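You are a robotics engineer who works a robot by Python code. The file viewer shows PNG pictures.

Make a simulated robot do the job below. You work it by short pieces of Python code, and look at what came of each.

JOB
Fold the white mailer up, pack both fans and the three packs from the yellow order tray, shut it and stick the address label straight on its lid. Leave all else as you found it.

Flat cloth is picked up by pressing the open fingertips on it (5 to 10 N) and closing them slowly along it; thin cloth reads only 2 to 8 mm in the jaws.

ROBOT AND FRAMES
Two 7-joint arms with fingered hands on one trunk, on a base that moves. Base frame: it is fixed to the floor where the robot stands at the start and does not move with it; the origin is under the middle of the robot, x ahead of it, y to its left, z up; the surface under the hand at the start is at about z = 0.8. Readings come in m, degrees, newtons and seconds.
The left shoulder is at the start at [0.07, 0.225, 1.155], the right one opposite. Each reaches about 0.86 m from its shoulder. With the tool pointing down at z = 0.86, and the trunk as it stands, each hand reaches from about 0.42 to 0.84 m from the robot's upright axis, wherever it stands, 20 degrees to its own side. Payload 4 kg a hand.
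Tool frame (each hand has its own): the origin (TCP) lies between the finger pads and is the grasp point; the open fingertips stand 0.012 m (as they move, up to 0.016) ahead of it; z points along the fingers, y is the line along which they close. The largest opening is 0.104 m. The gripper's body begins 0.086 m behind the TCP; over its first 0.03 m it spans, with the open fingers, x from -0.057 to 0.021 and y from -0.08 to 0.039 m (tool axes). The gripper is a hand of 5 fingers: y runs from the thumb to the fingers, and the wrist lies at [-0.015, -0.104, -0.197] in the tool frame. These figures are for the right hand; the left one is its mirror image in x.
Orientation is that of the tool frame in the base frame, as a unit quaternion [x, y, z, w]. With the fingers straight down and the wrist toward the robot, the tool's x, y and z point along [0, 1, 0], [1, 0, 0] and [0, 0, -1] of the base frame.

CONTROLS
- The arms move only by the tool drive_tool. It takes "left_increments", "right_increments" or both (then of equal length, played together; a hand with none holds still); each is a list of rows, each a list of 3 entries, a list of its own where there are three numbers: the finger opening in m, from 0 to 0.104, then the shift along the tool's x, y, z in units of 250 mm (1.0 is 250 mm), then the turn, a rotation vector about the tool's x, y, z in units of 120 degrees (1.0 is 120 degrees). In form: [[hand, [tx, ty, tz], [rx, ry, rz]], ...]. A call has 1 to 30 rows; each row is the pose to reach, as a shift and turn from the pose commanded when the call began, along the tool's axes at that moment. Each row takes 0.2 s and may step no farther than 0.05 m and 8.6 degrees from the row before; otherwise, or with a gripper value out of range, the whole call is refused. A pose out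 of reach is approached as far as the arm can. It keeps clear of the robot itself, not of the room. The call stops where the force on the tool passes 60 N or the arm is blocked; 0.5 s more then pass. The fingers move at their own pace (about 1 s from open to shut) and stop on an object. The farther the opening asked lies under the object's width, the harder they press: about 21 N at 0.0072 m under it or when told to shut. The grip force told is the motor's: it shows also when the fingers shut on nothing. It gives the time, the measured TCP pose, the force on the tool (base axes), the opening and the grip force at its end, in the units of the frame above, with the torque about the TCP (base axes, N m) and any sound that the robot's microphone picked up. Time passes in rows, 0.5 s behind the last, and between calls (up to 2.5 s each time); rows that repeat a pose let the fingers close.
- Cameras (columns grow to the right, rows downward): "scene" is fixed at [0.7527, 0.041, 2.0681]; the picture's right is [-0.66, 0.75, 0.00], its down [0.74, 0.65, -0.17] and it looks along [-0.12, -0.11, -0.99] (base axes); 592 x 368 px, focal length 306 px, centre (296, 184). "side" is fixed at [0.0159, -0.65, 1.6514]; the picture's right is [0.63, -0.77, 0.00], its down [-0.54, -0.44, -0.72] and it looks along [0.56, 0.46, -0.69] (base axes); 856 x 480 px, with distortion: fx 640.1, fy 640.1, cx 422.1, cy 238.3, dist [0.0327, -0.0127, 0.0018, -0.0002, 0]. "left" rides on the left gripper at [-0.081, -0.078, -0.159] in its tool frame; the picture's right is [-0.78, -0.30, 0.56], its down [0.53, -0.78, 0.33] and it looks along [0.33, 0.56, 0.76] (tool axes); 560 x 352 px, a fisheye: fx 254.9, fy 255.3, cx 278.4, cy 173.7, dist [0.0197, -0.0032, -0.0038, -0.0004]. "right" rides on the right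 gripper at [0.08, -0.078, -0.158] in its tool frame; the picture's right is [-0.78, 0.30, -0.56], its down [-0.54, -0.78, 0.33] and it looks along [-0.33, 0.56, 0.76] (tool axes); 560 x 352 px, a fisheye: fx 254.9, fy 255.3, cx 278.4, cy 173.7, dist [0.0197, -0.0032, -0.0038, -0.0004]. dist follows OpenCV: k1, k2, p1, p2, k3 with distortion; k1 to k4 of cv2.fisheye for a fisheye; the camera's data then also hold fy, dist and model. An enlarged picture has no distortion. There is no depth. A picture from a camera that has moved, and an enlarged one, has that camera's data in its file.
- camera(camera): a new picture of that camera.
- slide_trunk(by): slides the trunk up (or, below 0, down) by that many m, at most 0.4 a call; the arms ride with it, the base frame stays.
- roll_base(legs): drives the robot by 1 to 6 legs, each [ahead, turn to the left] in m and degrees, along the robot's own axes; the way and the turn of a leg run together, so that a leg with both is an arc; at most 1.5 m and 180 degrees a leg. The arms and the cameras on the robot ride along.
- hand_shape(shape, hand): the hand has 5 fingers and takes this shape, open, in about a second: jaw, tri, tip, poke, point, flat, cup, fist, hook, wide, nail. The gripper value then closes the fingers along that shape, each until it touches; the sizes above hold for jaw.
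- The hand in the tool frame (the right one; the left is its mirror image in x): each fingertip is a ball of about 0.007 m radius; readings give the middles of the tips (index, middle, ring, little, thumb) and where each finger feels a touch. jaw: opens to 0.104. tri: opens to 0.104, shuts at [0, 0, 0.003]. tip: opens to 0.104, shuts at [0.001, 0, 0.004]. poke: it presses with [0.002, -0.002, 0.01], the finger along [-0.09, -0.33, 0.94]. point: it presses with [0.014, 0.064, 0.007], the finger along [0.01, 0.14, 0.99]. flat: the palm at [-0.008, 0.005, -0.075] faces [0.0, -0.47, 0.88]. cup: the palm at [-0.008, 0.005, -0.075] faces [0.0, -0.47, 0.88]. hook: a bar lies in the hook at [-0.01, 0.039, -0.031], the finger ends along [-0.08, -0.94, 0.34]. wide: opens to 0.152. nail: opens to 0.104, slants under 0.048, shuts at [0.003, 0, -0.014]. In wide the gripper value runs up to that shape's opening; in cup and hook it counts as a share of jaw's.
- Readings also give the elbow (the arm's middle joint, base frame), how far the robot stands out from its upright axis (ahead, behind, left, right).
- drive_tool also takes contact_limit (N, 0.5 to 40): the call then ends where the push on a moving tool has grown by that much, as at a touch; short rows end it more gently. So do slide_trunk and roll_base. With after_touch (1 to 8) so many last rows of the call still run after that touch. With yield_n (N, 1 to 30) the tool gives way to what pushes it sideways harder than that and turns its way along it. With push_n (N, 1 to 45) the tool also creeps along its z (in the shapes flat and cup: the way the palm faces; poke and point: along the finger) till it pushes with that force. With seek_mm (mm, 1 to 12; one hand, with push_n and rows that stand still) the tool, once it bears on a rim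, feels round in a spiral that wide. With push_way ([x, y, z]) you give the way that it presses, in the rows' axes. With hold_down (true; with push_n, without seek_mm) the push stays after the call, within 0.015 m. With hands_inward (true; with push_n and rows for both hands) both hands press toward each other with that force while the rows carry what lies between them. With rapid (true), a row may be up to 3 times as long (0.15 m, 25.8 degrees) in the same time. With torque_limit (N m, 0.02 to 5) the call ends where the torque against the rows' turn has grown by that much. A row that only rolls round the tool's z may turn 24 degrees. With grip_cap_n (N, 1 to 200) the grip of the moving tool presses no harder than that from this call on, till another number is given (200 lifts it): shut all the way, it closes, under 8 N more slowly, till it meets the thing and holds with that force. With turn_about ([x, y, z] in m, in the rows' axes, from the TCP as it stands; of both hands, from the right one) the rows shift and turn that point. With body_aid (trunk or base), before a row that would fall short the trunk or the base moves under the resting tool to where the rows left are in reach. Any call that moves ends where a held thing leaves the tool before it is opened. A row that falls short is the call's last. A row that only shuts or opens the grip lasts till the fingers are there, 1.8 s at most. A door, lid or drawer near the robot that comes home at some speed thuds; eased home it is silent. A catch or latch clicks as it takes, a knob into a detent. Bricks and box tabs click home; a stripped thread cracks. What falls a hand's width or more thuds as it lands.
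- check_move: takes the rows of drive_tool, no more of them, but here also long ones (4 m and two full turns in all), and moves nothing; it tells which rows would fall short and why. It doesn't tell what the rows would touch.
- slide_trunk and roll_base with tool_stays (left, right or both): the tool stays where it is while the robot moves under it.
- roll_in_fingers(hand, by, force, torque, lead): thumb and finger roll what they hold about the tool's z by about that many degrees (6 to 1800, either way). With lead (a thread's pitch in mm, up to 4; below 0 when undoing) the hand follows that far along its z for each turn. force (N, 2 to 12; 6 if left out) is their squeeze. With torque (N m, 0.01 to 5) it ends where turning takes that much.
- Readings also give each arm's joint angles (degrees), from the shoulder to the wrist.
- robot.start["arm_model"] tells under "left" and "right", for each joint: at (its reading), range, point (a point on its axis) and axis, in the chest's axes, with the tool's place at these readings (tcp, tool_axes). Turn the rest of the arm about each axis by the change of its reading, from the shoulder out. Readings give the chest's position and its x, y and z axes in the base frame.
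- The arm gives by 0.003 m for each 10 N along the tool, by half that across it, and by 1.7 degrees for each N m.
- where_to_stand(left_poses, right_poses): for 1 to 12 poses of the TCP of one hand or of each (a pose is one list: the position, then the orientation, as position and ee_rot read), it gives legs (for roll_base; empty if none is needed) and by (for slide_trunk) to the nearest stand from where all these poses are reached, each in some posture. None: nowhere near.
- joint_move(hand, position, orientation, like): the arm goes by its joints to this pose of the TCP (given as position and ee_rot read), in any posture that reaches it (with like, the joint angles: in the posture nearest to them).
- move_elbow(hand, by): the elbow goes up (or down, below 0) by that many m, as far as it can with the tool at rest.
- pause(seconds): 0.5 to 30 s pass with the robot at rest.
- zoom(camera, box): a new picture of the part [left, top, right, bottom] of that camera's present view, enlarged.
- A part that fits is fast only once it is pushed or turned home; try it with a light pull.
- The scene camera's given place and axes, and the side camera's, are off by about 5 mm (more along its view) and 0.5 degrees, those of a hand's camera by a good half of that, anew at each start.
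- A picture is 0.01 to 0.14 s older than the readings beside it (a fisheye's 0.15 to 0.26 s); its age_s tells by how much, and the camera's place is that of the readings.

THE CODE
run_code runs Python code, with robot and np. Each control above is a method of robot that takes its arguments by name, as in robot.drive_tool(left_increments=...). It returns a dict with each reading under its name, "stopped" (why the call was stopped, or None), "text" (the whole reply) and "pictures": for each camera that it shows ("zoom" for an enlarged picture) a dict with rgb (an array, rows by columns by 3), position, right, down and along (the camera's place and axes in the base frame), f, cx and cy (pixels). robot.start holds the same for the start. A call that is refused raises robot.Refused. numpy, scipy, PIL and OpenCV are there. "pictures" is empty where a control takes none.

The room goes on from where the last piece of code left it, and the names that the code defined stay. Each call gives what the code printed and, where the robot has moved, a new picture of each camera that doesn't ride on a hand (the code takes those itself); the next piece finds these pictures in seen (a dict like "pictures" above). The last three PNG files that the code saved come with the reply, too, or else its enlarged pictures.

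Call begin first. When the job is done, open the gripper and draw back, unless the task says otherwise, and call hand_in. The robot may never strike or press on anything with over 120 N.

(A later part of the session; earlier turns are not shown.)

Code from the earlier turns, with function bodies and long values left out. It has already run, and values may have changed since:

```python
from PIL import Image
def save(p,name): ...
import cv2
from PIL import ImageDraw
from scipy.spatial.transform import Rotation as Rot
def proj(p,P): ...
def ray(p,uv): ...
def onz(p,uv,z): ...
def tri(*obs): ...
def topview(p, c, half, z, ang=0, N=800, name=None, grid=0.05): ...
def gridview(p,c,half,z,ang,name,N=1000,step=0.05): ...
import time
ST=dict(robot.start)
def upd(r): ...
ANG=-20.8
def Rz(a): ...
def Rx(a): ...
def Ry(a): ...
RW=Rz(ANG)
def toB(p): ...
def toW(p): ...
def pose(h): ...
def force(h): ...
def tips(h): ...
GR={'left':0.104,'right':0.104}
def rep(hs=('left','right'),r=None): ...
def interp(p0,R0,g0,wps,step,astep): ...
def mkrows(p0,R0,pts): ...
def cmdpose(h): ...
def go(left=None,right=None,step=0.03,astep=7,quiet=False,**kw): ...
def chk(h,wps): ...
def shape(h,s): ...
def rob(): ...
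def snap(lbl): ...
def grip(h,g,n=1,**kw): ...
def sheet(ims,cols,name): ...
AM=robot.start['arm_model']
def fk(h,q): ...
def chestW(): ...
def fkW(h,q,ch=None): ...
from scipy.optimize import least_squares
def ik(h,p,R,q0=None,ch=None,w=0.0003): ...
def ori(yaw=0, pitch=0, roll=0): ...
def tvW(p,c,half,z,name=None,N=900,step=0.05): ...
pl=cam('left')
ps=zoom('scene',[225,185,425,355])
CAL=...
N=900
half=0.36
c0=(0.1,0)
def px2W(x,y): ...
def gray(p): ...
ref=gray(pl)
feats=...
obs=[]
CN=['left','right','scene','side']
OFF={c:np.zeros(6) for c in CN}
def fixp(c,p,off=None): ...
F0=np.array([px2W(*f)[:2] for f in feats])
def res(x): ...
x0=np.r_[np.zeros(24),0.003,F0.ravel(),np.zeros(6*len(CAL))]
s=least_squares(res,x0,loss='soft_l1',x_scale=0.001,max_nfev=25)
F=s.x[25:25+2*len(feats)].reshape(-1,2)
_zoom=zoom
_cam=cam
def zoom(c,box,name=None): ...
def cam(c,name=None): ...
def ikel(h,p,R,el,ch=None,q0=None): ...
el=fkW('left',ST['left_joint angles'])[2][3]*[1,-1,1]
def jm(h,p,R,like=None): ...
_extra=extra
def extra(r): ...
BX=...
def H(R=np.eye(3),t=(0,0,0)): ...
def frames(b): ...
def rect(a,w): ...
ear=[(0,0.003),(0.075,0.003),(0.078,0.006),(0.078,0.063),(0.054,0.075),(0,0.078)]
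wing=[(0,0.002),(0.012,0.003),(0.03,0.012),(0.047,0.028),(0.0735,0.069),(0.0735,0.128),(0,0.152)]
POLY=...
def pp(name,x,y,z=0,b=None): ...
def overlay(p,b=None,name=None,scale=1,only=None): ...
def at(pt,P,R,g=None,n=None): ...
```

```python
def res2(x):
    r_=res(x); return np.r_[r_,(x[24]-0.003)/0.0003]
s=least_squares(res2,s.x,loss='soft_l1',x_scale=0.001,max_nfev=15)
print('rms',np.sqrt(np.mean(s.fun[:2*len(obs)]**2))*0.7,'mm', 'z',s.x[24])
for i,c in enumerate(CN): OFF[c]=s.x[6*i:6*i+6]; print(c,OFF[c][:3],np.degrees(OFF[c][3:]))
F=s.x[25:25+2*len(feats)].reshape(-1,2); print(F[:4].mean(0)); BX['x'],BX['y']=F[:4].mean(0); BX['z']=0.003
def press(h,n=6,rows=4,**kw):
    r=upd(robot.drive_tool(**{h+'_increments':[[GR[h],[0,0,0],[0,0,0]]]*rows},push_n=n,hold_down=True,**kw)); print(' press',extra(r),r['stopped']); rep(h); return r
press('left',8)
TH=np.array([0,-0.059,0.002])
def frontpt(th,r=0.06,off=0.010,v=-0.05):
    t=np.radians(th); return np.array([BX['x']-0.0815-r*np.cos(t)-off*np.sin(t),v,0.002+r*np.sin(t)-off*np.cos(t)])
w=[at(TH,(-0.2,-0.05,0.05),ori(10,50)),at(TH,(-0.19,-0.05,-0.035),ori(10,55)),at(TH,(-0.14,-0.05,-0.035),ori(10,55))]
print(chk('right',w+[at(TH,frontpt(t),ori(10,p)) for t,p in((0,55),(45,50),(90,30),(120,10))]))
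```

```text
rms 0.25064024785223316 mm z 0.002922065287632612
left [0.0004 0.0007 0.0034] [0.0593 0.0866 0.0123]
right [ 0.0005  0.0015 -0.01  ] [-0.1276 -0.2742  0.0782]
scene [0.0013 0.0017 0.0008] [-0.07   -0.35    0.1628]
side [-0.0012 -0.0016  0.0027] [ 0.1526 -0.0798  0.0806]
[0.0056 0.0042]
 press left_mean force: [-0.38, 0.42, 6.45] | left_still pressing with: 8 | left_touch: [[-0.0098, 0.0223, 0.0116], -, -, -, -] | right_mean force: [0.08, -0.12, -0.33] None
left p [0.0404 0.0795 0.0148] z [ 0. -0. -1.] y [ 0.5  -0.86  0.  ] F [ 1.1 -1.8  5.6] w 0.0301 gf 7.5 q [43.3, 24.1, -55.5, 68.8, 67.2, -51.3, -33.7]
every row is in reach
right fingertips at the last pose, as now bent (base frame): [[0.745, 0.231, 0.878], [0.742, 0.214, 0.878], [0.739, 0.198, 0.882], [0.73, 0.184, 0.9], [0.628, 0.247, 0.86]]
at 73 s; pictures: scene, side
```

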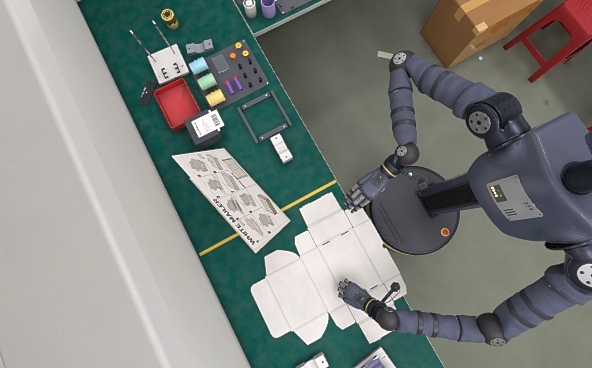

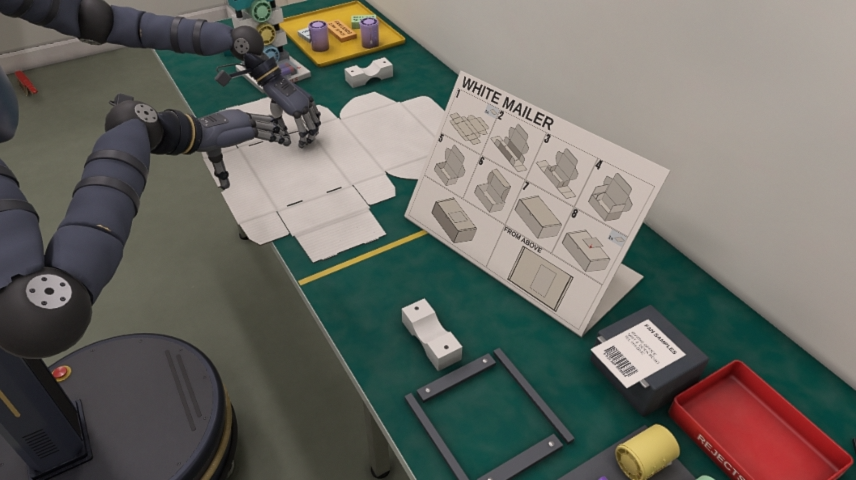

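```python
go(right=w,step=0.02)
go(right=[at(TH,frontpt(t),ori(10,p)) for t,p in((0,55),(15,55),(30,53))],step=0.006)
r=upd(robot.pause(seconds=1.0)); print(extra(r))
zoom('side',[160,90,400,280],'z1.png'); cam('right','z2.png'); cam('left','z3.png')
```

```text
> left_still pressing with: 8 | left_touch: [[-0.0097, 0.0228, 0.0123], -, -, -, [-0.0047, -0.0268, 0.0127]] | right_touch: [-, -, -, -, [0.0015, -0.0411, -0.0329]]
right p [-0.1074 -0.0453  0.0147] z [ 0.81  0.13 -0.57] y [0.57 0.1  0.82] F [-1.5  0.4  0.4] w 0.1019 gf 0.0 q [-1.9, 21.3, -58.3, 90.3, -99.1, -50.5, 116.1]
  > left_still pressing with: 8 | left_touch: [[-0.0093, 0.0224, 0.0118], -, -, -, [-0.0037, -0.0267, 0.0118]] | right_touch: [-, -, -, -, [0.0013, -0.0468, -0.024]]
right p [-0.1002 -0.0435  0.07  ] z [ 0.79  0.15 -0.6 ] y [0.59 0.11 0.8 ] F [-1.4 -0.8 -3. ] w 0.0943 gf 0.1 q [-3.8, 23.0, -53.7, 103.6, -87.3, -45.0, 100.7]
left_mean force: [0.35, 0.49, 7.6] | left_still pressing with: 8 | left_touch: [[-0.0086, 0.0228, 0.0112], -, -, -, [-0.0035, -0.0252, 0.0107]] | right_mean force: [-2.2, -0.34, -2.57] | right_touch: [-, -, -, -, [0.0015, -0.0456, -0.0241]]
at 83 s; pictures: scene, side, z1.png, z2.png, z3.png
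```

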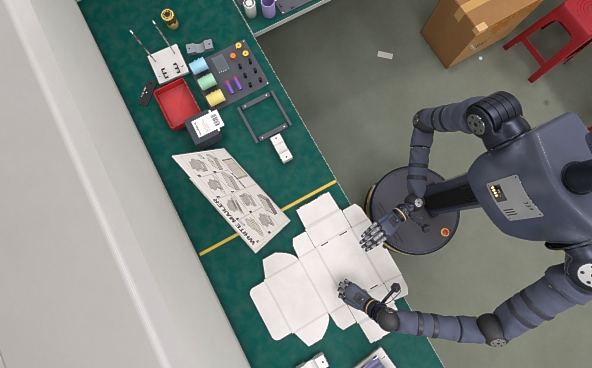

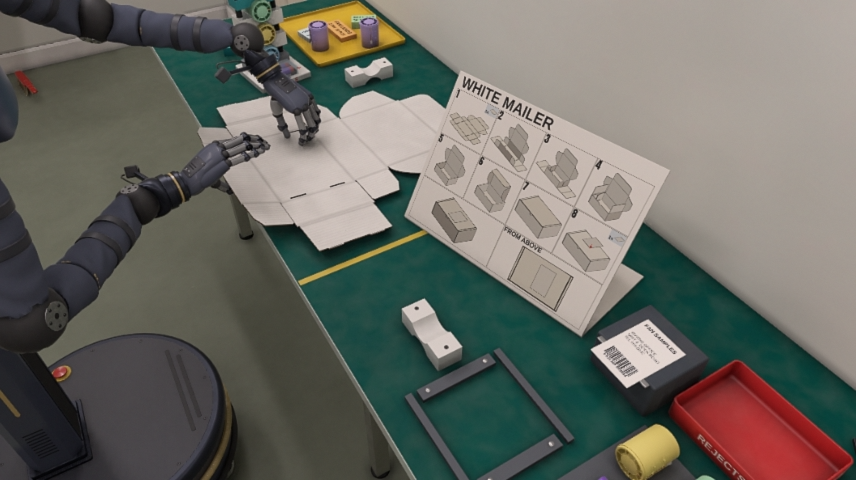

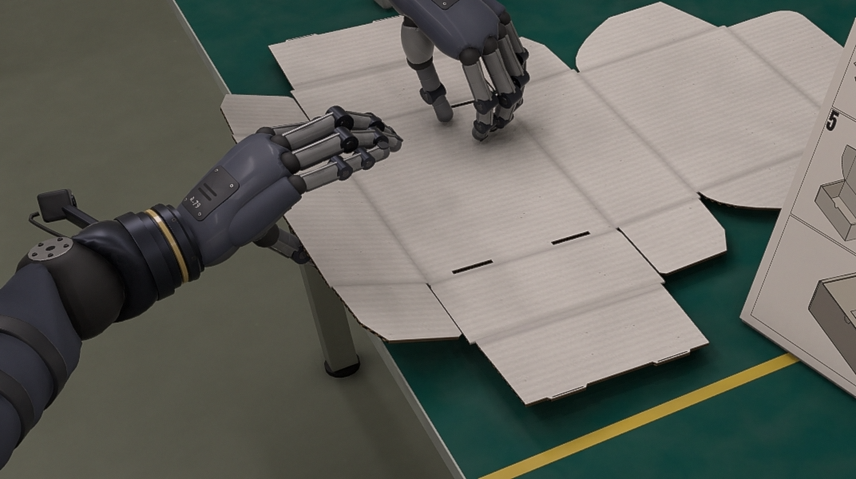

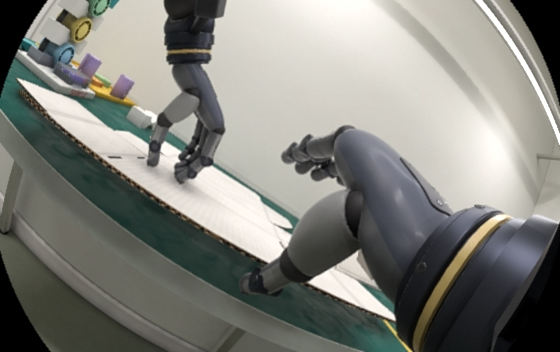

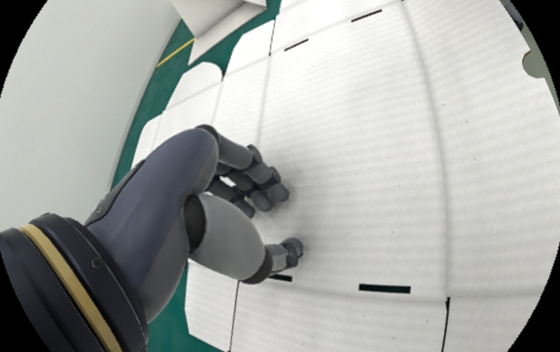

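```python
go(right=[at(TH,frontpt(0),ori(10,55)),at(TH,(-0.15,-0.05,-0.04),ori(10,55)),at(TH,(-0.19,-0.05,-0.04),ori(10,55))],step=0.01)
p,R=pose('left'); go(left=[(p+[0,0,0.05],R,None)],step=0.01)
ps=zoom('scene',[225,185,425,355]); pd=zoom('side',[180,70,480,280])
overlay(ps,name='z1.png',scale=2); overlay(pd,name='z2.png'); cam('right','z3.png')
```

```text
> left_still pressing with: 8 | left_touch: [-, -, -, -, [-0.0045, -0.0268, 0.0118]]
right p [-0.1591 -0.0449  0.0101] z [ 0.81  0.15 -0.57] y [0.57 0.1  0.82] F [-0.3 -0.4  0.4] w 0.1014 gf 0.1 q [-7.2, 23.0, -60.6, 93.0, -103.0, -54.7, 117.3]
left p [0.0399 0.0812 0.0636] z [-0. -0. -1.] y [ 0.5  -0.87  0.  ] F [ 0.2  0.4 -0.3] w 0.0316 gf 0.1 q [45.6, 26.9, -54.3, 76.1, 66.5, -56.6, -28.2]
at 90 s; pictures: scene, side, z1.png, z2.png, z3.png
```

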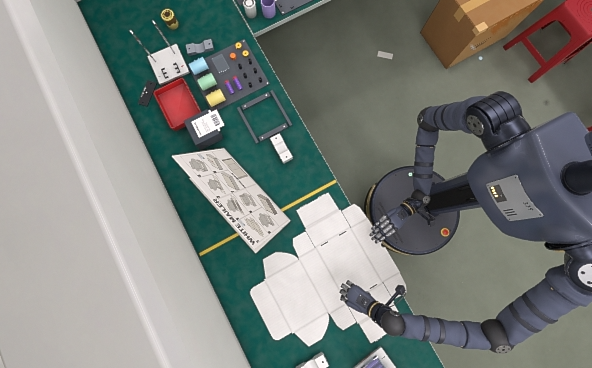

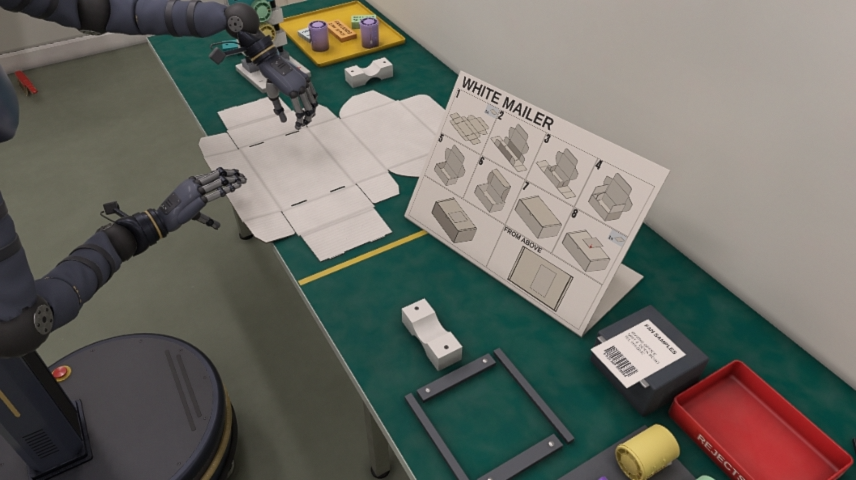

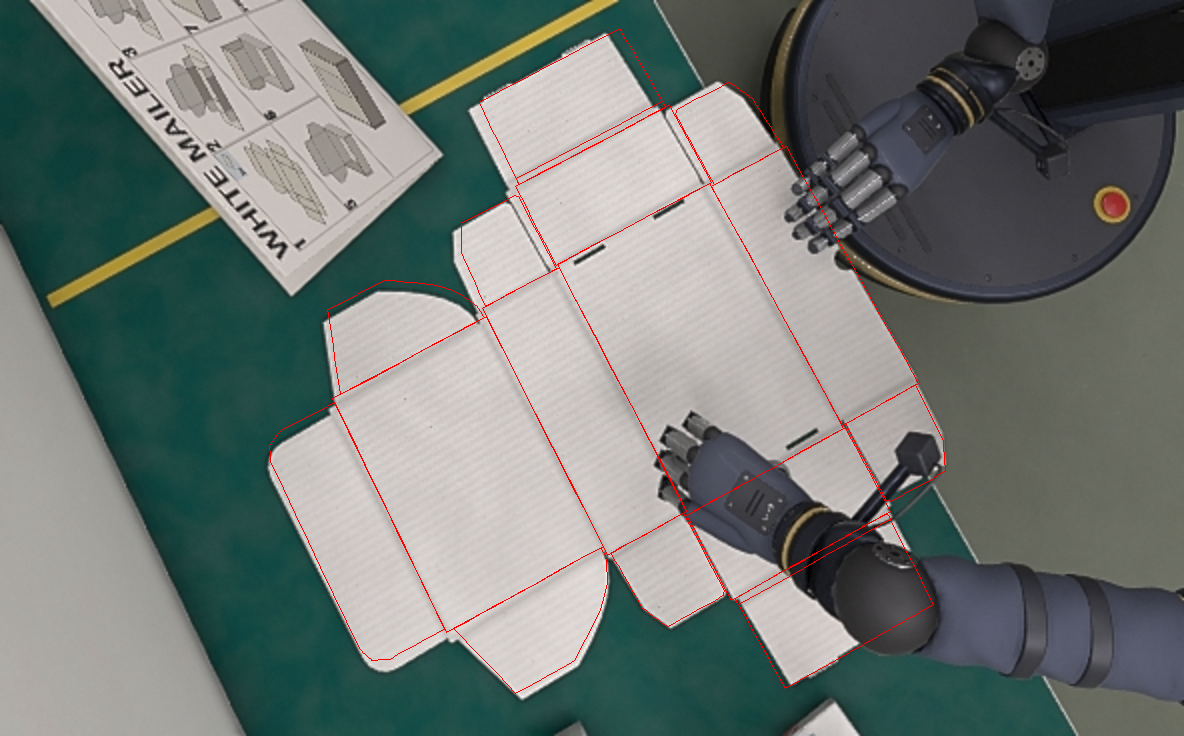

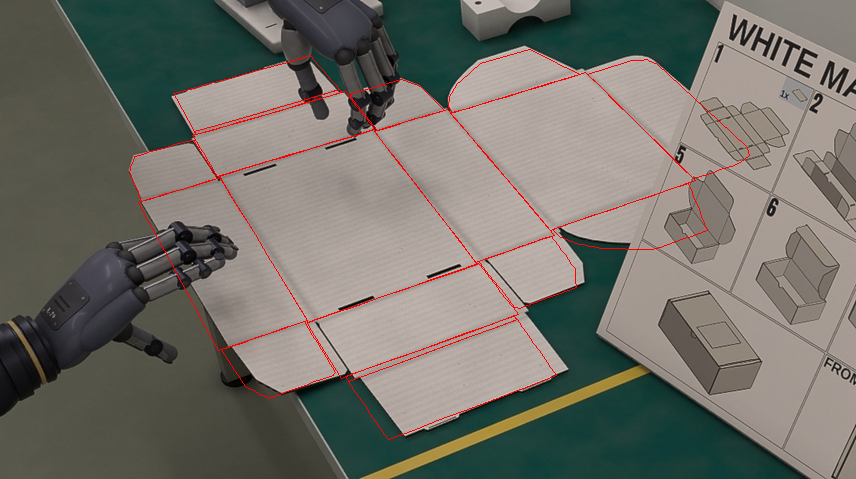

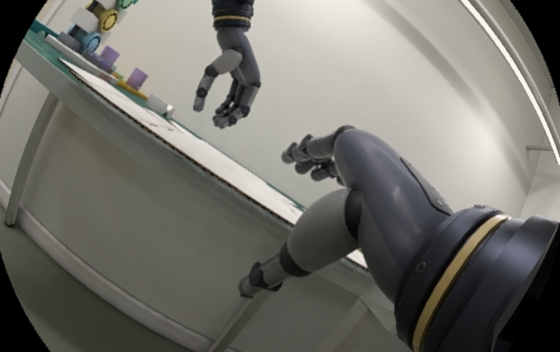

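```python
from scipy.ndimage import map_coordinates, gaussian_filter
from scipy.optimize import minimize
from matplotlib.path import Path as MPath
```

```text
Traceback (most recent call last):
  File "code20", line 4, in <module>
    from matplotlib.path import Path as MPath
ModuleNotFoundError: No module named 'matplotlib'
at 90 s; pictures: none, as the robot has not moved
```

```python
from scipy.ndimage import map_coordinates, gaussian_filter
from scipy.optimize import minimize
def edge_samples():
    E={}
    for k,P in POLY.items():
        P=np.array(P); out=[]
        for i in range(len(P)):
            a,b=P[i],P[(i+1)%len(P)]; L=np.linalg.norm(b-a); n=max(1,int(L/0.006))
            for t in (np.arange(n)+.5)/n: out.append(np.r_[a+(b-a)*t,(b-a)/L])
        E[k]=np.array(out)
    sl=[]
    for sv in(1,-1):
        for su in(1,-1):
            for u in np.linspace(0.029,0.058,6):
                for dv in(-0.002,0.002): sl.append([su*u,sv*0.1195+dv,1,0])
    E['floor']=np.r_[E['floor'],np.array(sl)]
    return E
ES=edge_samples()
def inpoly(P,Q):
    P=np.array(P); A=P; B=np.roll(P,-1,0)
    cr=(B[:,0]-A[:,0])[None]*(Q[:,1:2]-A[None,:,1])-(B[:,1]-A[:,1])[None]*(Q[:,0:1]-A[None,:,0])
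    return (cr>0).all(1)|(cr<0).all(1)
def visible(f,X,c):
    vis=np.ones(len(X),bool)
    for k,T in f.items():
        Ti=np.linalg.inv(T); a=Ti[:3,:3]@c+Ti[:3,3]; B=X@Ti[:3,:3].T+Ti[:3,3]
        t=a[2]/(a[2]-B[:,2]+1e-12); Q=a[:2]+(B[:,:2]-a[:2])*t[:,None]
        vis&=~((t>0)&(t<1)&(np.abs(B[:,2])>0.004)&inpoly(POLY[k],Q))
    return vis
def prep(p,sig):
    g=np.log(np.asarray(p['rgb'],float)[...,0]+25); gx=gaussian_filter(g,sig,order=(0,1))*sig; gy=gaussian_filter(g,sig,order=(1,0))*sig; return gx,gy
def score(b,pics,G,only=None):
    f=frames(b); ks=[k for k in ES if not only or k in only]
    X=np.concatenate([ES[k][:,:2]@f[k][:3,:2].T+f[k][:3,3] for k in ks]); D=np.concatenate([ES[k][:,2:]@f[k][:3,:2].T for k in ks]); s=0
    for p,(gx,gy) in zip(pics,G):
        uv=proj(p,toB(X)); d=proj(p,toB(X+D*0.001))-uv; d/=np.linalg.norm(d,axis=1,keepdims=True)+1e-9
        co=[uv[:,1]-.5,uv[:,0]-.5]; a=map_coordinates(gx,co,order=1); c=map_coordinates(gy,co,order=1)
        gn=np.abs(-a*d[:,1]+c*d[:,0]); gt=np.abs(a*d[:,0]+c*d[:,1])
        s+=(np.tanh(np.maximum(gn-gt,0)/0.15)*visible(f,X,toW(p['position']))).sum()
    return s
SC={'x':0.002,'y':0.002,'z':0.002,'yaw':0.6}
def fit(pics,keys,sigs=(4,2,1),only=None):
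    for sig in sigs:
        G=[prep(p,sig) for p in pics]; best=score(BX,pics,G,only)
        for st in (sig*0.7,sig*0.25):
            for it in range(12):
                imp=False
                for k in keys:
                    for sg in(1,-1):
                        b=dict(BX); b[k]+=sg*st*SC.get(k,1.5); sc=score(b,pics,G,only)
                        if sc>best+1e-6: best=sc; BX.update(b); imp=True; break
                if not imp: break
    print({k:round(float(BX[k]),4 if k in 'xyz' else 1) for k in keys},round(best))
def scan(pics,key,vals,only=None,sig=1.5):
    G=[prep(p,sig) for p in pics]; sc=[score({**BX,key:v},pics,G,only) for v in vals]; i=int(np.argmax(sc)); BX[key]=float(vals[i]); print(key,vals[i],round(sc[i]),'med',round(np.median(sc)))
t=time.time(); fit([ps,pd],['x','y','yaw','F']); print(time.time()-t)
overlay(pd,name='z2.png')
```

```text
{'x': 0.0108, 'y': 0.0046, 'yaw': 1.3, 'F': 3.2} 911
2.38497257232666
at 90 s; pictures: z2.png
```

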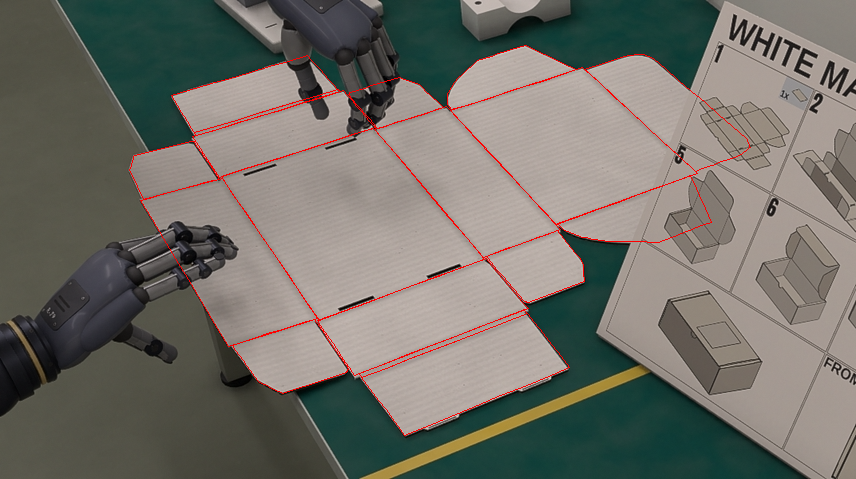

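```python
def touchdown(h,P,R,g,n=14,above=0.02):
    go(**{h:[((P[0],P[1],P[2]+above),R,g)]},quiet=True)
    go(**{h:[((P[0],P[1],P[2]),R,g)]},step=0.005,quiet=True)
    return press(h,n,6)
go(left=[((-0.015,0.045,0.06),ori(-80),0.05)],right=[(None,None,0.055,4)])
touchdown('left',(-0.015,0.045,0.016),ori(-80),0.05,15)
TH=np.array(ST['right_fingertips'][4]); print(TH)
def frontpt(th,r=0.062,off=0.010,v=-0.05): return pp('F',r,-v,-off-0.002,{**BX,'F':th})
go(right=[at(TH,(-0.175,-0.05,-0.025),ori(10,58)),at(TH,(-0.138,-0.05,-0.025),ori(10,58))],step=0.01)
go(right=[at(TH,frontpt(t),ori(10,p)) for t,p in((0,58),(15,58),(30,55),(45,50))],step=0.006)
r=upd(robot.pause(seconds=1.0)); print(extra(r))
pd=zoom('side',[160,90,400,280],'z1.png'); cam('right','z2.png'); pl=cam('left','z3.png')
scan([pd,pl],'F',np.arange(0,90,1.),only=['F','eFl','eFr']); fit([pd,pl],['x','y','yaw','F'])
```

```text
left p [-0.0143  0.0448  0.0598] z [ 0. -0. -1.] y [ 0.17 -0.99  0.  ] F [ 0.5 -0.9  0.8] w 0.0496 gf 0.1 q [44.7, 25.9, -57.0, 80.2, 74.1, -62.1, -44.1]
right p [-0.159  -0.0433  0.0108] z [ 0.8   0.15 -0.57] y [0.57 0.1  0.82] F [-0.1 -0.5 -0.2] w 0.0546 gf 0.1 q [-7.3, 23.1, -60.6, 93.2, -103.0, -54.8, 117.2]
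 press left_mean force: [0.21, 1.44, 13.14] | left_still pressing with: 15 | left_touch: [[-0.0097, 0.0334, 0.0122], [0.0073, 0.0322, 0.0115], -, -, [-0.0044, -0.0373, 0.0121]] | right_mean force: [0.07, -0.11, -0.06] None
left p [-0.0151  0.0446  0.0151] z [ 0. -0. -1.] y [ 0.18 -0.98  0.  ] F [ 0.5  3.3 16.4] w 0.0497 gf 0.0 q [42.1, 23.3, -57.4, 73.3, 74.0, -58.3, -49.9]
[-0.0011 -0.0343  0.0019]
  > left_still pressing with: 15 | left_touch: [[-0.0102, 0.0348, 0.0115], [0.007, 0.0313, 0.0122], -, -, [-0.0041, -0.0356, 0.013]]
right p [-0.1192 -0.0457  0.0055] z [ 0.83  0.14 -0.53] y [0.52 0.09 0.85] F [-0.2  0.   0.3] w 0.0546 gf 0.1 q [-1.9, 20.9, -60.5, 86.0, -104.8, -55.0, 122.5]
  > left_still pressing with: 15 | left_touch: [[-0.0099, 0.0339, 0.0125], [0.0064, 0.0308, 0.0118], -, -, [-0.0041, -0.0369, 0.0122]] | right_touch: [-, -, -, -, [-0.0008, -0.0327, 0.0021]]
right p [-0.1019 -0.0424  0.0631] z [ 0.75  0.14 -0.64] y [0.63 0.11 0.77] F [-1.   0.5 -5.7] w 0.0565 gf 0.1 q [-4.7, 22.2, -52.5, 104.4, -82.6, -43.8, 95.7]
left_mean force: [0.16, 0.01, 15.69] | left_still pressing with: 15 | left_touch: [[-0.0102, 0.0344, 0.0126], [0.0065, 0.0307, 0.0114], -, -, [-0.0037, -0.0371, 0.0128]] | right_mean force: [-1.11, 0.54, -5.75] | right_touch: [-, -, -, -, [-0.0008, -0.0293, 0.0033]]
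F 39.0 131 med 36
{'x': 0.0104, 'y': 0.0029, 'yaw': 1.3, 'F': 39.2} 621
at 101 s; pictures: scene, side, z1.png, z2.png, z3.png
```

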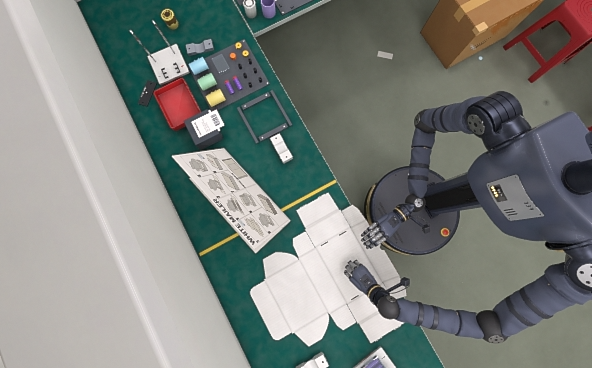

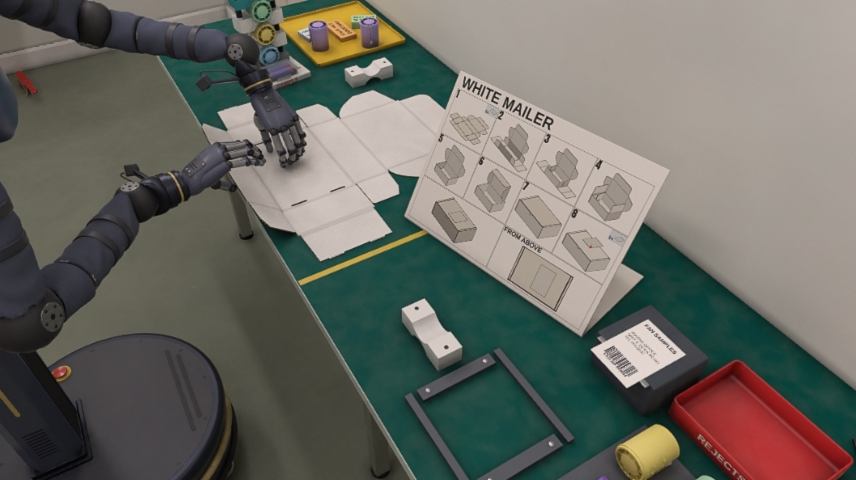

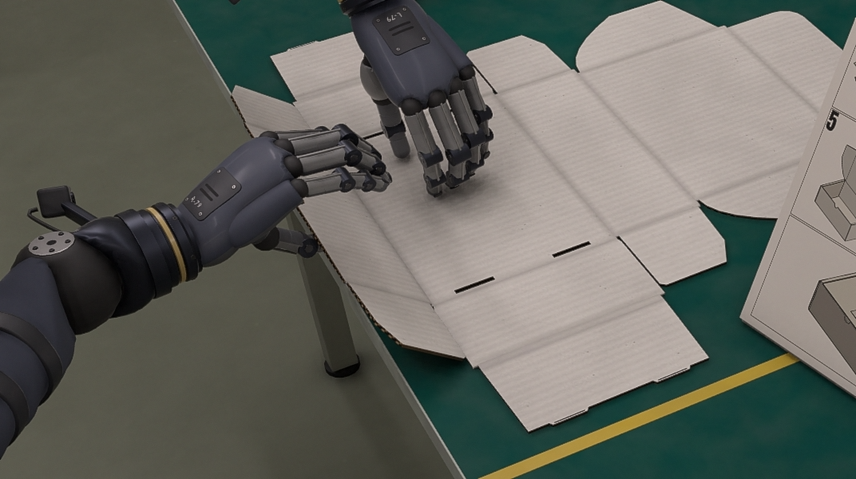

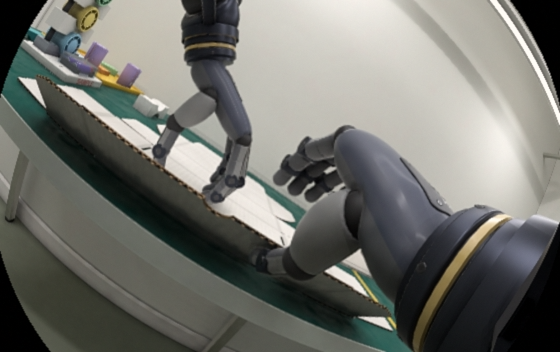

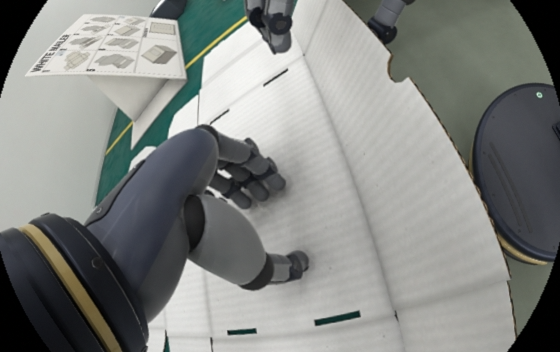

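```python
def frontpt(th,r=0.064,off=0.006,v=-0.05): return pp('F',r,-v,-off-0.002,{**BX,'F':th})
go(right=[at(TH,frontpt(t),ori(10,p)) for t,p in((55,45),(70,38),(80,33),(92,28))],step=0.006)
r=upd(robot.pause(seconds=1.0)); print(extra(r))
pd=zoom('side',[160,90,400,280],'z1.png'); pl=cam('left')
scan([pd,pl],'F',np.arange(30,120,1.),only=['F','eFl','eFr']); fit([pd,pl],['x','y','yaw','F'])
go(right=[at(TH,frontpt(t,r=0.068),ori(10,p)) for t,p in((70,38),(55,45),(40,50))],step=0.008)
r=upd(robot.pause(seconds=1.0)); print(extra(r))
pd=zoom('side',[160,90,400,280],'z2.png'); pl=cam('left','z3.png')
scan([pd,pl],'F',np.arange(30,120,1.),only=['F','eFl','eFr']); fit([pd,pl],['x','y','yaw','F'])
```

```text
> left_still pressing with: 15 | left_touch: [[-0.0099, 0.0339, 0.012], [0.0075, 0.0309, 0.0116], -, -, [-0.0037, -0.0367, 0.0125]] | right_touch: [-, -, -, -, [-0.0003, -0.0293, 0.0058]]
right p [-0.05   -0.0427  0.0865] z [ 0.46  0.08 -0.88] y [0.87 0.15 0.47] F [-3.8 -0.5 -1.9] w 0.0536 gf 0.0 q [10.1, 20.5, -49.6, 111.3, -27.7, -56.1, 54.7]
left_mean force: [0.33, 0.38, 14.74] | left_still pressing with: 15 | left_touch: [[-0.0098, 0.0332, 0.0117], [0.0084, 0.0316, 0.0125], -, -, [-0.0044, -0.0372, 0.0118]] | right_mean force: [-3.12, 1.38, -1.93] | right_touch: [-, -, -, -, [-0.0012, -0.0305, 0.0061]]
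F 91.0 135 med 88
{'x': 0.0085, 'y': 0.0035, 'yaw': 1.4, 'F': 92.0} 648
  > left_still pressing with: 15 | left_touch: [[-0.0096, 0.0339, 0.0116], [0.0069, 0.0317, 0.012], -, -, [-0.0037, -0.0373, 0.012]]
right p [-0.1068 -0.0481  0.0663] z [ 0.75  0.13 -0.64] y [0.63 0.11 0.77] F [ 0.7 -0.5 -0.1] w 0.0542 gf 0.1 q [-7.2, 21.6, -50.0, 105.6, -83.6, -41.9, 94.9]
left_mean force: [0.42, -0.88, 14.34] | left_still pressing with: 15 | left_touch: [[-0.0101, 0.0339, 0.0118], [0.0073, 0.0311, 0.0118], -, -, [-0.0041, -0.0372, 0.0114]] | right_mean force: [-0.05, -0.1, -0.01]
F 61.0 110 med 41
{'x': 0.0108, 'y': 0.0035, 'yaw': 1.4, 'F': 59.3} 632
at 109 s; pictures: scene, side, z1.png, z2.png, z3.png
```

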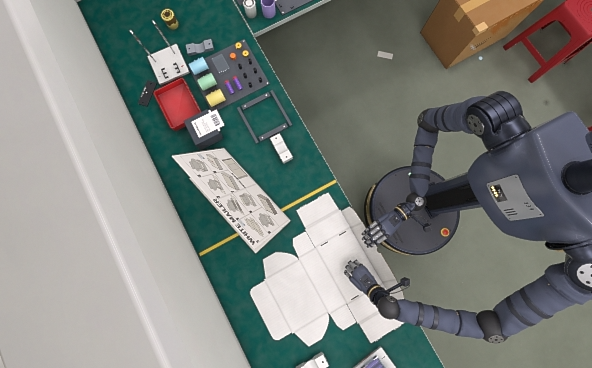

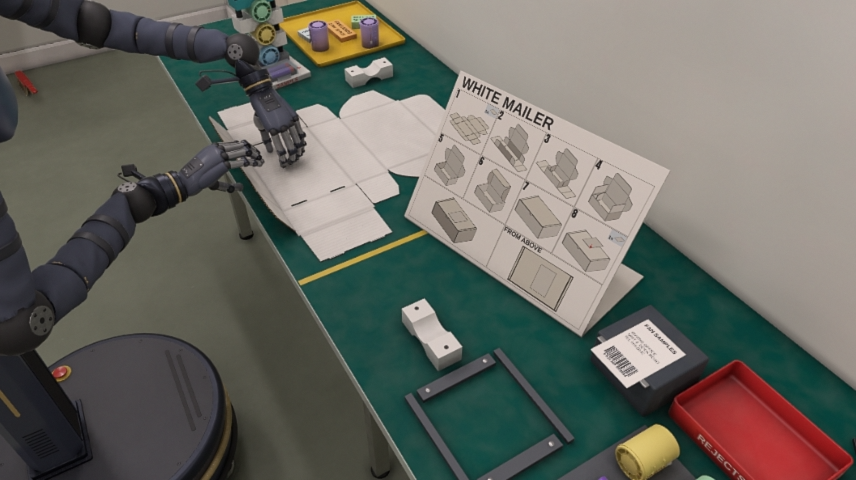

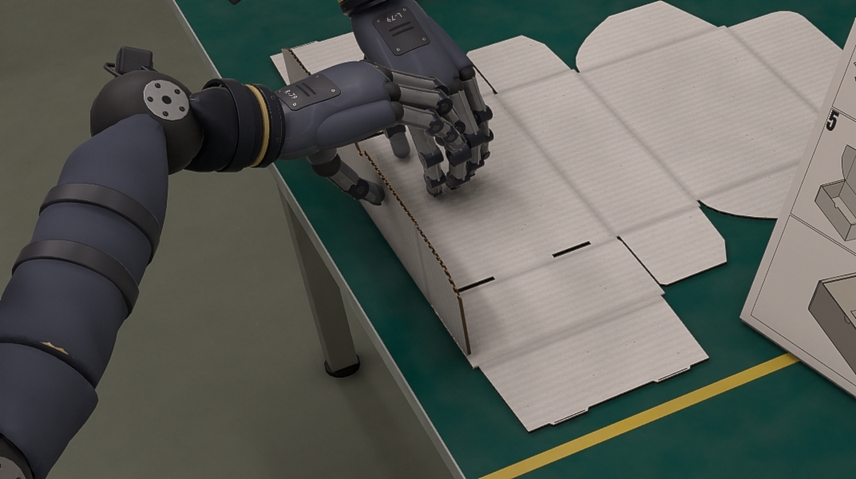

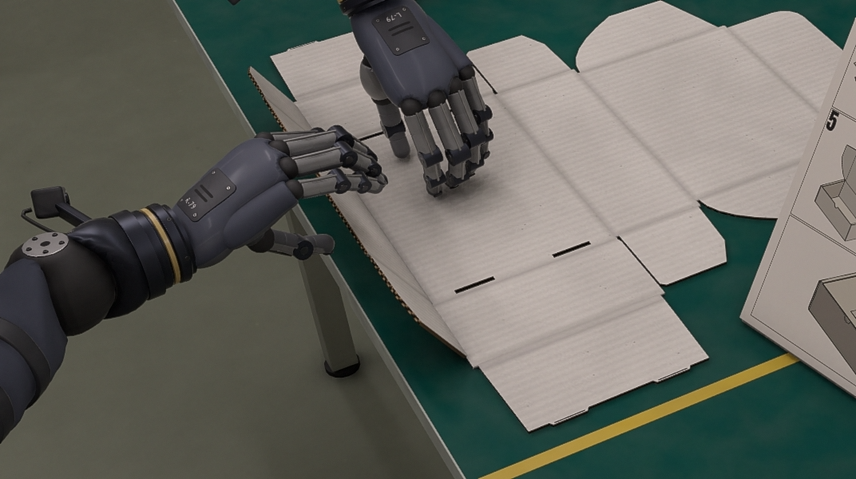

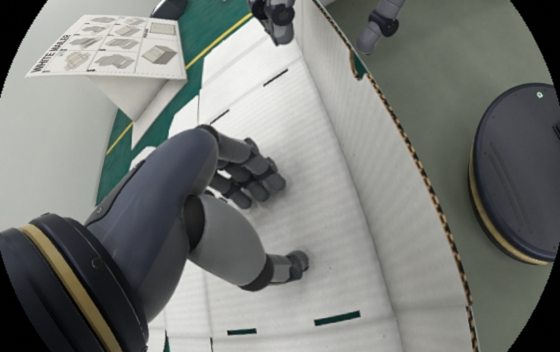

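```python
WA=np.array([0,0.602,0.7985]); WC=np.array([-0.015,-0.104,-0.197])
MCP=np.array([[0.010,0.022,-0.080],[-0.009,0.025,-0.078],[-0.027,0.020,-0.081],[-0.043,0.012,-0.086]])
FL=np.array([[0.040,0.026,0.024],[0.044,0.028,0.027],[0.041,0.026,0.025],[0.034,0.021,0.022]])
TB=np.array([0.004,-0.045,-0.112]); TL=np.array([0.052,0.044,0.028])
def chain(b,t,L,side,k=0.8):
    d=np.linalg.norm(t-b); best=None
    for a in np.radians(np.arange(0,125,2.)):
        an=np.array([0,a,a+a*k]); P=np.r_[[[0,0]],np.cumsum(np.c_[L*np.cos(an),L*np.sin(an)],0)]
        e=abs(np.linalg.norm(P[-1])-d)
        if best is None or e<best[0]: best=(e,P)
    P=best[1]; e1=P[-1]/np.linalg.norm(P[-1]); s=d/np.linalg.norm(P[-1]); A=P@e1*s; Bv=np.abs(P@np.array([-e1[1],e1[0]]))
    E1=(t-b)/d; E2=np.cross(E1,side); E2/=np.linalg.norm(E2)
    return b+A[:,None]*E1+Bv[:,None]*E2
def handcaps(h,tp=None):
    m=np.array([1,1,1.]) if h=='right' else np.array([-1,1,1.])
    tp=np.array(ST[h+'_fingertips'] if tp is None else tp)*(m if tp is None else 1); C=[]
    for i in range(4):
        P=chain(MCP[i],tp[i],FL[i],np.array([1.,0,0]))
        C+=[('f%d'%i,P[j],P[j+1],(0.009,0.008,0.007)[j]) for j in range(3)]
        C.append(('palm',np.array([-0.015+(MCP[i][0]+0.016)*0.55,-0.045,-0.125]),MCP[i]+[0,-0.006,-0.005],0.014))
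    P=chain(TB,tp[4],TL,np.array([-1.,0,0]))
    C+=[('th',P[j],P[j+1],(0.017,0.010,0.008)[j]) for j in range(3)]
    C+=[('cuff',WC,WC+WA*0.05,0.04),('cam',np.array([0.085,-0.085,-0.168]),np.array([0.085,-0.085,-0.168]),0.024),('cam',np.array([0.085,-0.095,-0.185]),WC+WA*0.06,0.008)]
    return [(n,a*m,b*m,r) for n,a,b,r in C]
def capsW(h,P=None,R=None,tp=None,q=None):
    if P is None: P,R=pose(h); q=ST[h+'_joint angles']
    C=[(n,P+R@a,P+R@b,r) for n,a,b,r in handcaps(h,tp)]
    if q is not None:
        pts=fkW(h,q)[2]; C+=[('fore',pts[3],pts[5],0.045),('upper',pts[1],pts[3],0.055)]
    return C
def drawcaps(im,p,C,scale=1,col=(255,255,0)):
    d=ImageDraw.Draw(im)
    for n,a,b,r in C:
        if n in('upper',): continue
        uv=proj(p,toB(np.array([a,b])))*scale; d.line([tuple(uv[0]),tuple(uv[1])],fill=col)
        for X,u in zip((a,b),uv):
            rr=r/np.linalg.norm(toB(X)-p['position'])*p['f']*scale; d.ellipse([u[0]-rr,u[1]-rr,u[0]+rr,u[1]+rr],outline=col)
    return im
pd=zoom('side',[130,20,340,260]); im=Image.fromarray(pd['rgb']).resize((1712,958),Image.BICUBIC)
drawcaps(im,pd,capsW('right')+capsW('left'),2).crop((300,0,1400,958)).save('z1.png')
pr=zoom('right',[110,0,330,220]); im=Image.fromarray(pr['rgb']).resize((1120,704),Image.BICUBIC)
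drawcaps(im,pr,capsW('left'),2).save('z2.png')
```

```text
at 109 s; pictures: z1.png, z2.png
```

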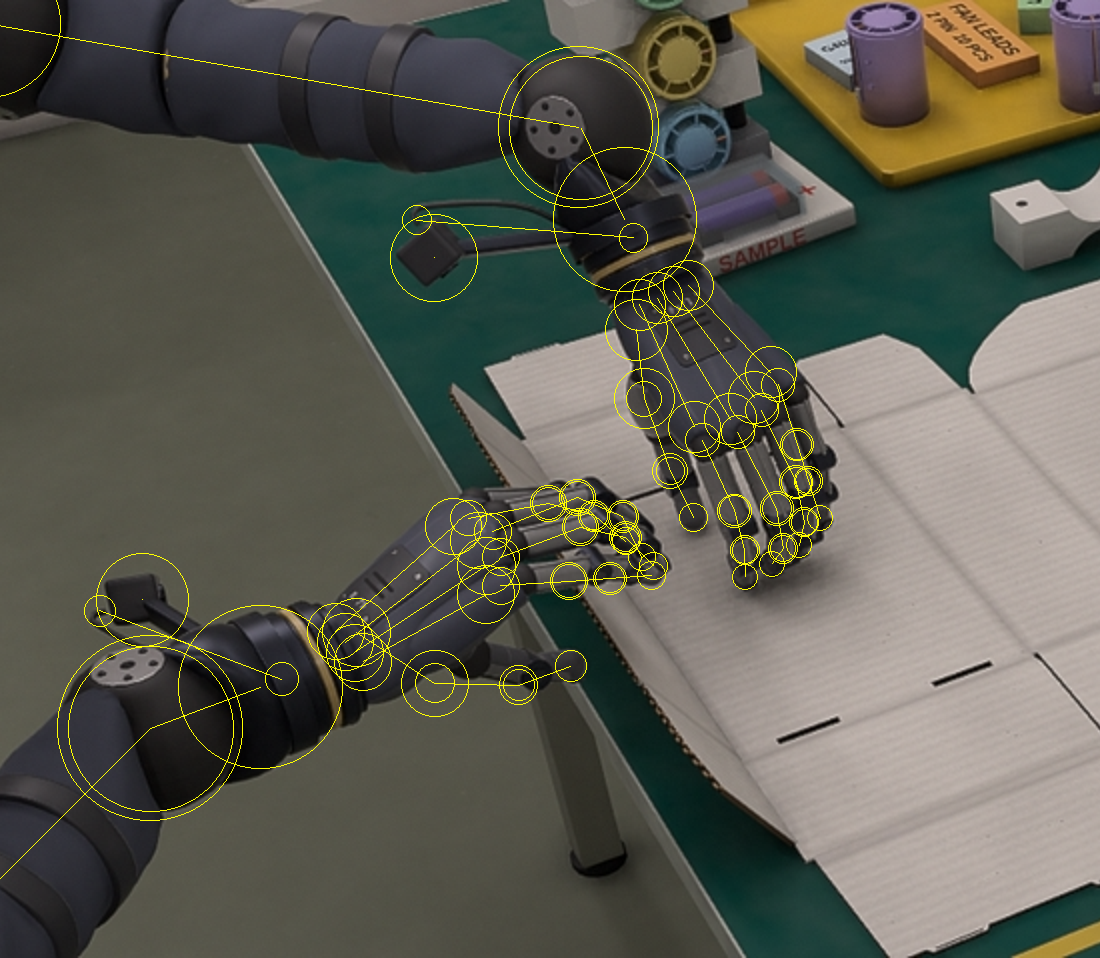

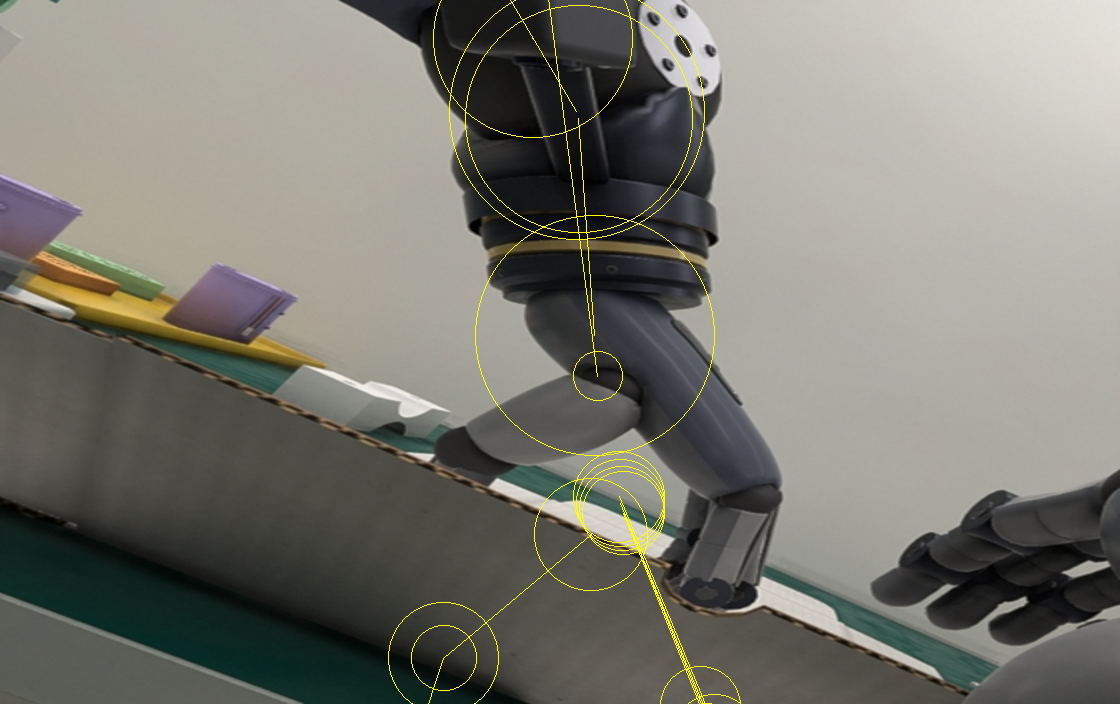

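```python
print({k:v for k,v in pr.items() if k!='rgb'},pr['rgb'].shape)
p2=cam('right'); print({k:v for k,v in p2.items() if k!='rgb'})
im=Image.fromarray(p2['rgb']).resize((1680,1056),Image.BICUBIC)
drawcaps(im,p2,capsW('left')+capsW('right')[:19],3).save('z2.png')
```

```text
{'position': array([0.4188, 0.3842, 0.9078]), 'right': array([-0.3743, -0.7195,  0.585 ]), 'down': array([-0.3431, -0.4787, -0.8082]), 'along': array([ 0.8614, -0.5032, -0.0676]), 'f': 470.5, 'cx': 445.8, 'cy': 459.2, 'age_s': 0.196} (560, 560, 3)
{'position': array([0.4188, 0.3842, 0.9078]), 'right': array([-0.3743, -0.7195,  0.585 ]), 'down': array([-0.3431, -0.4787, -0.8082]), 'along': array([ 0.8614, -0.5032, -0.0676]), 'f': 254.9, 'cx': 278.4, 'cy': 173.7, 'fy': 255.3, 'dist': array([ 0.0197, -0.0032, -0.0038, -0.0004]), 'model': 'fisheye', 'age_s': 0.196}
at 109 s; pictures: z2.png
```

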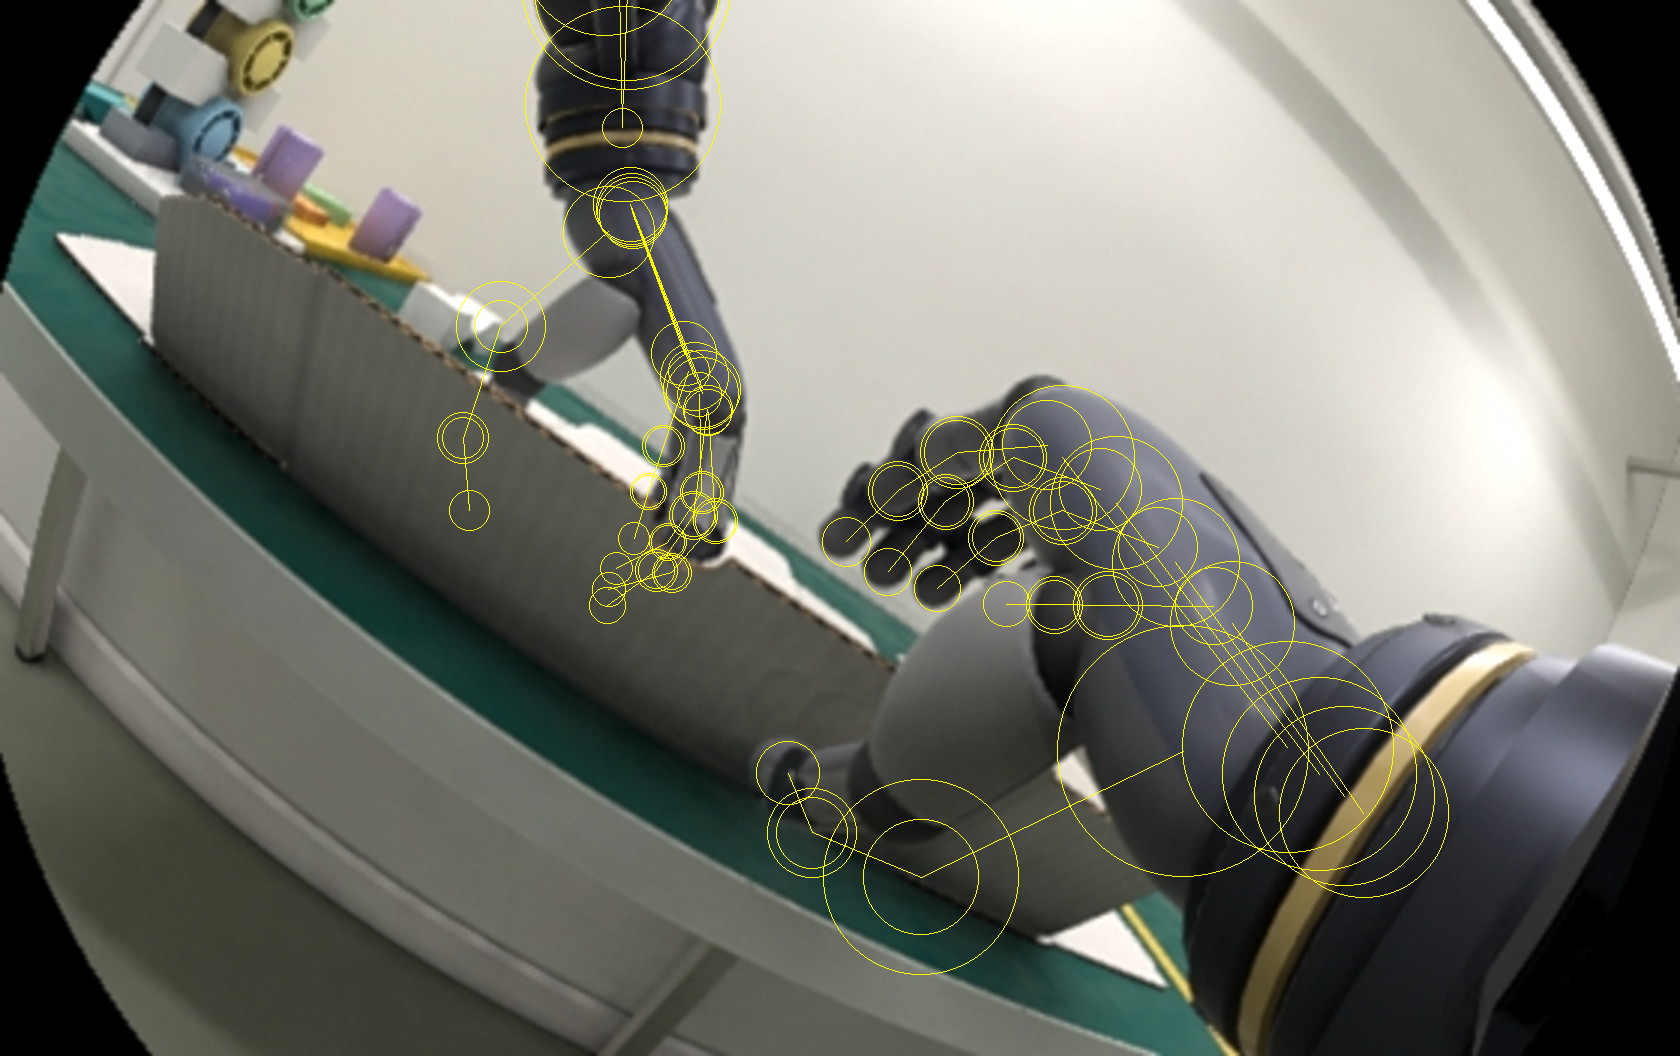

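```python
P,R=pose('left')
def ontool(p,uv,x):
    o,d=ray(p,uv); o=R.T@(toW(o)-P); d=R.T@RW.T@d; return o+d*(x-o[0])/d[0]
for n,uv,x in (('cmc',(598/2,378*560/704),-0.003),('tmcp',(468/2,455*560/704),-0.002),('imcp',(750/2,497*560/704),-0.012),('ipip',(706/2,594*560/704),-0.012),('cuffend',(605/2,295*560/704),0.015)):
    print(n,ontool(pr,uv,x))
```

```text
cmc [-0.003  -0.0345 -0.0987]
tmcp [-0.002  -0.0446 -0.0504]
imcp [-0.012   0.0277 -0.0803]
ipip [-0.012   0.0432 -0.0349]
cuffend [ 0.015  -0.0536 -0.1302]
at 109 s; pictures: none, as the robot has not moved
```

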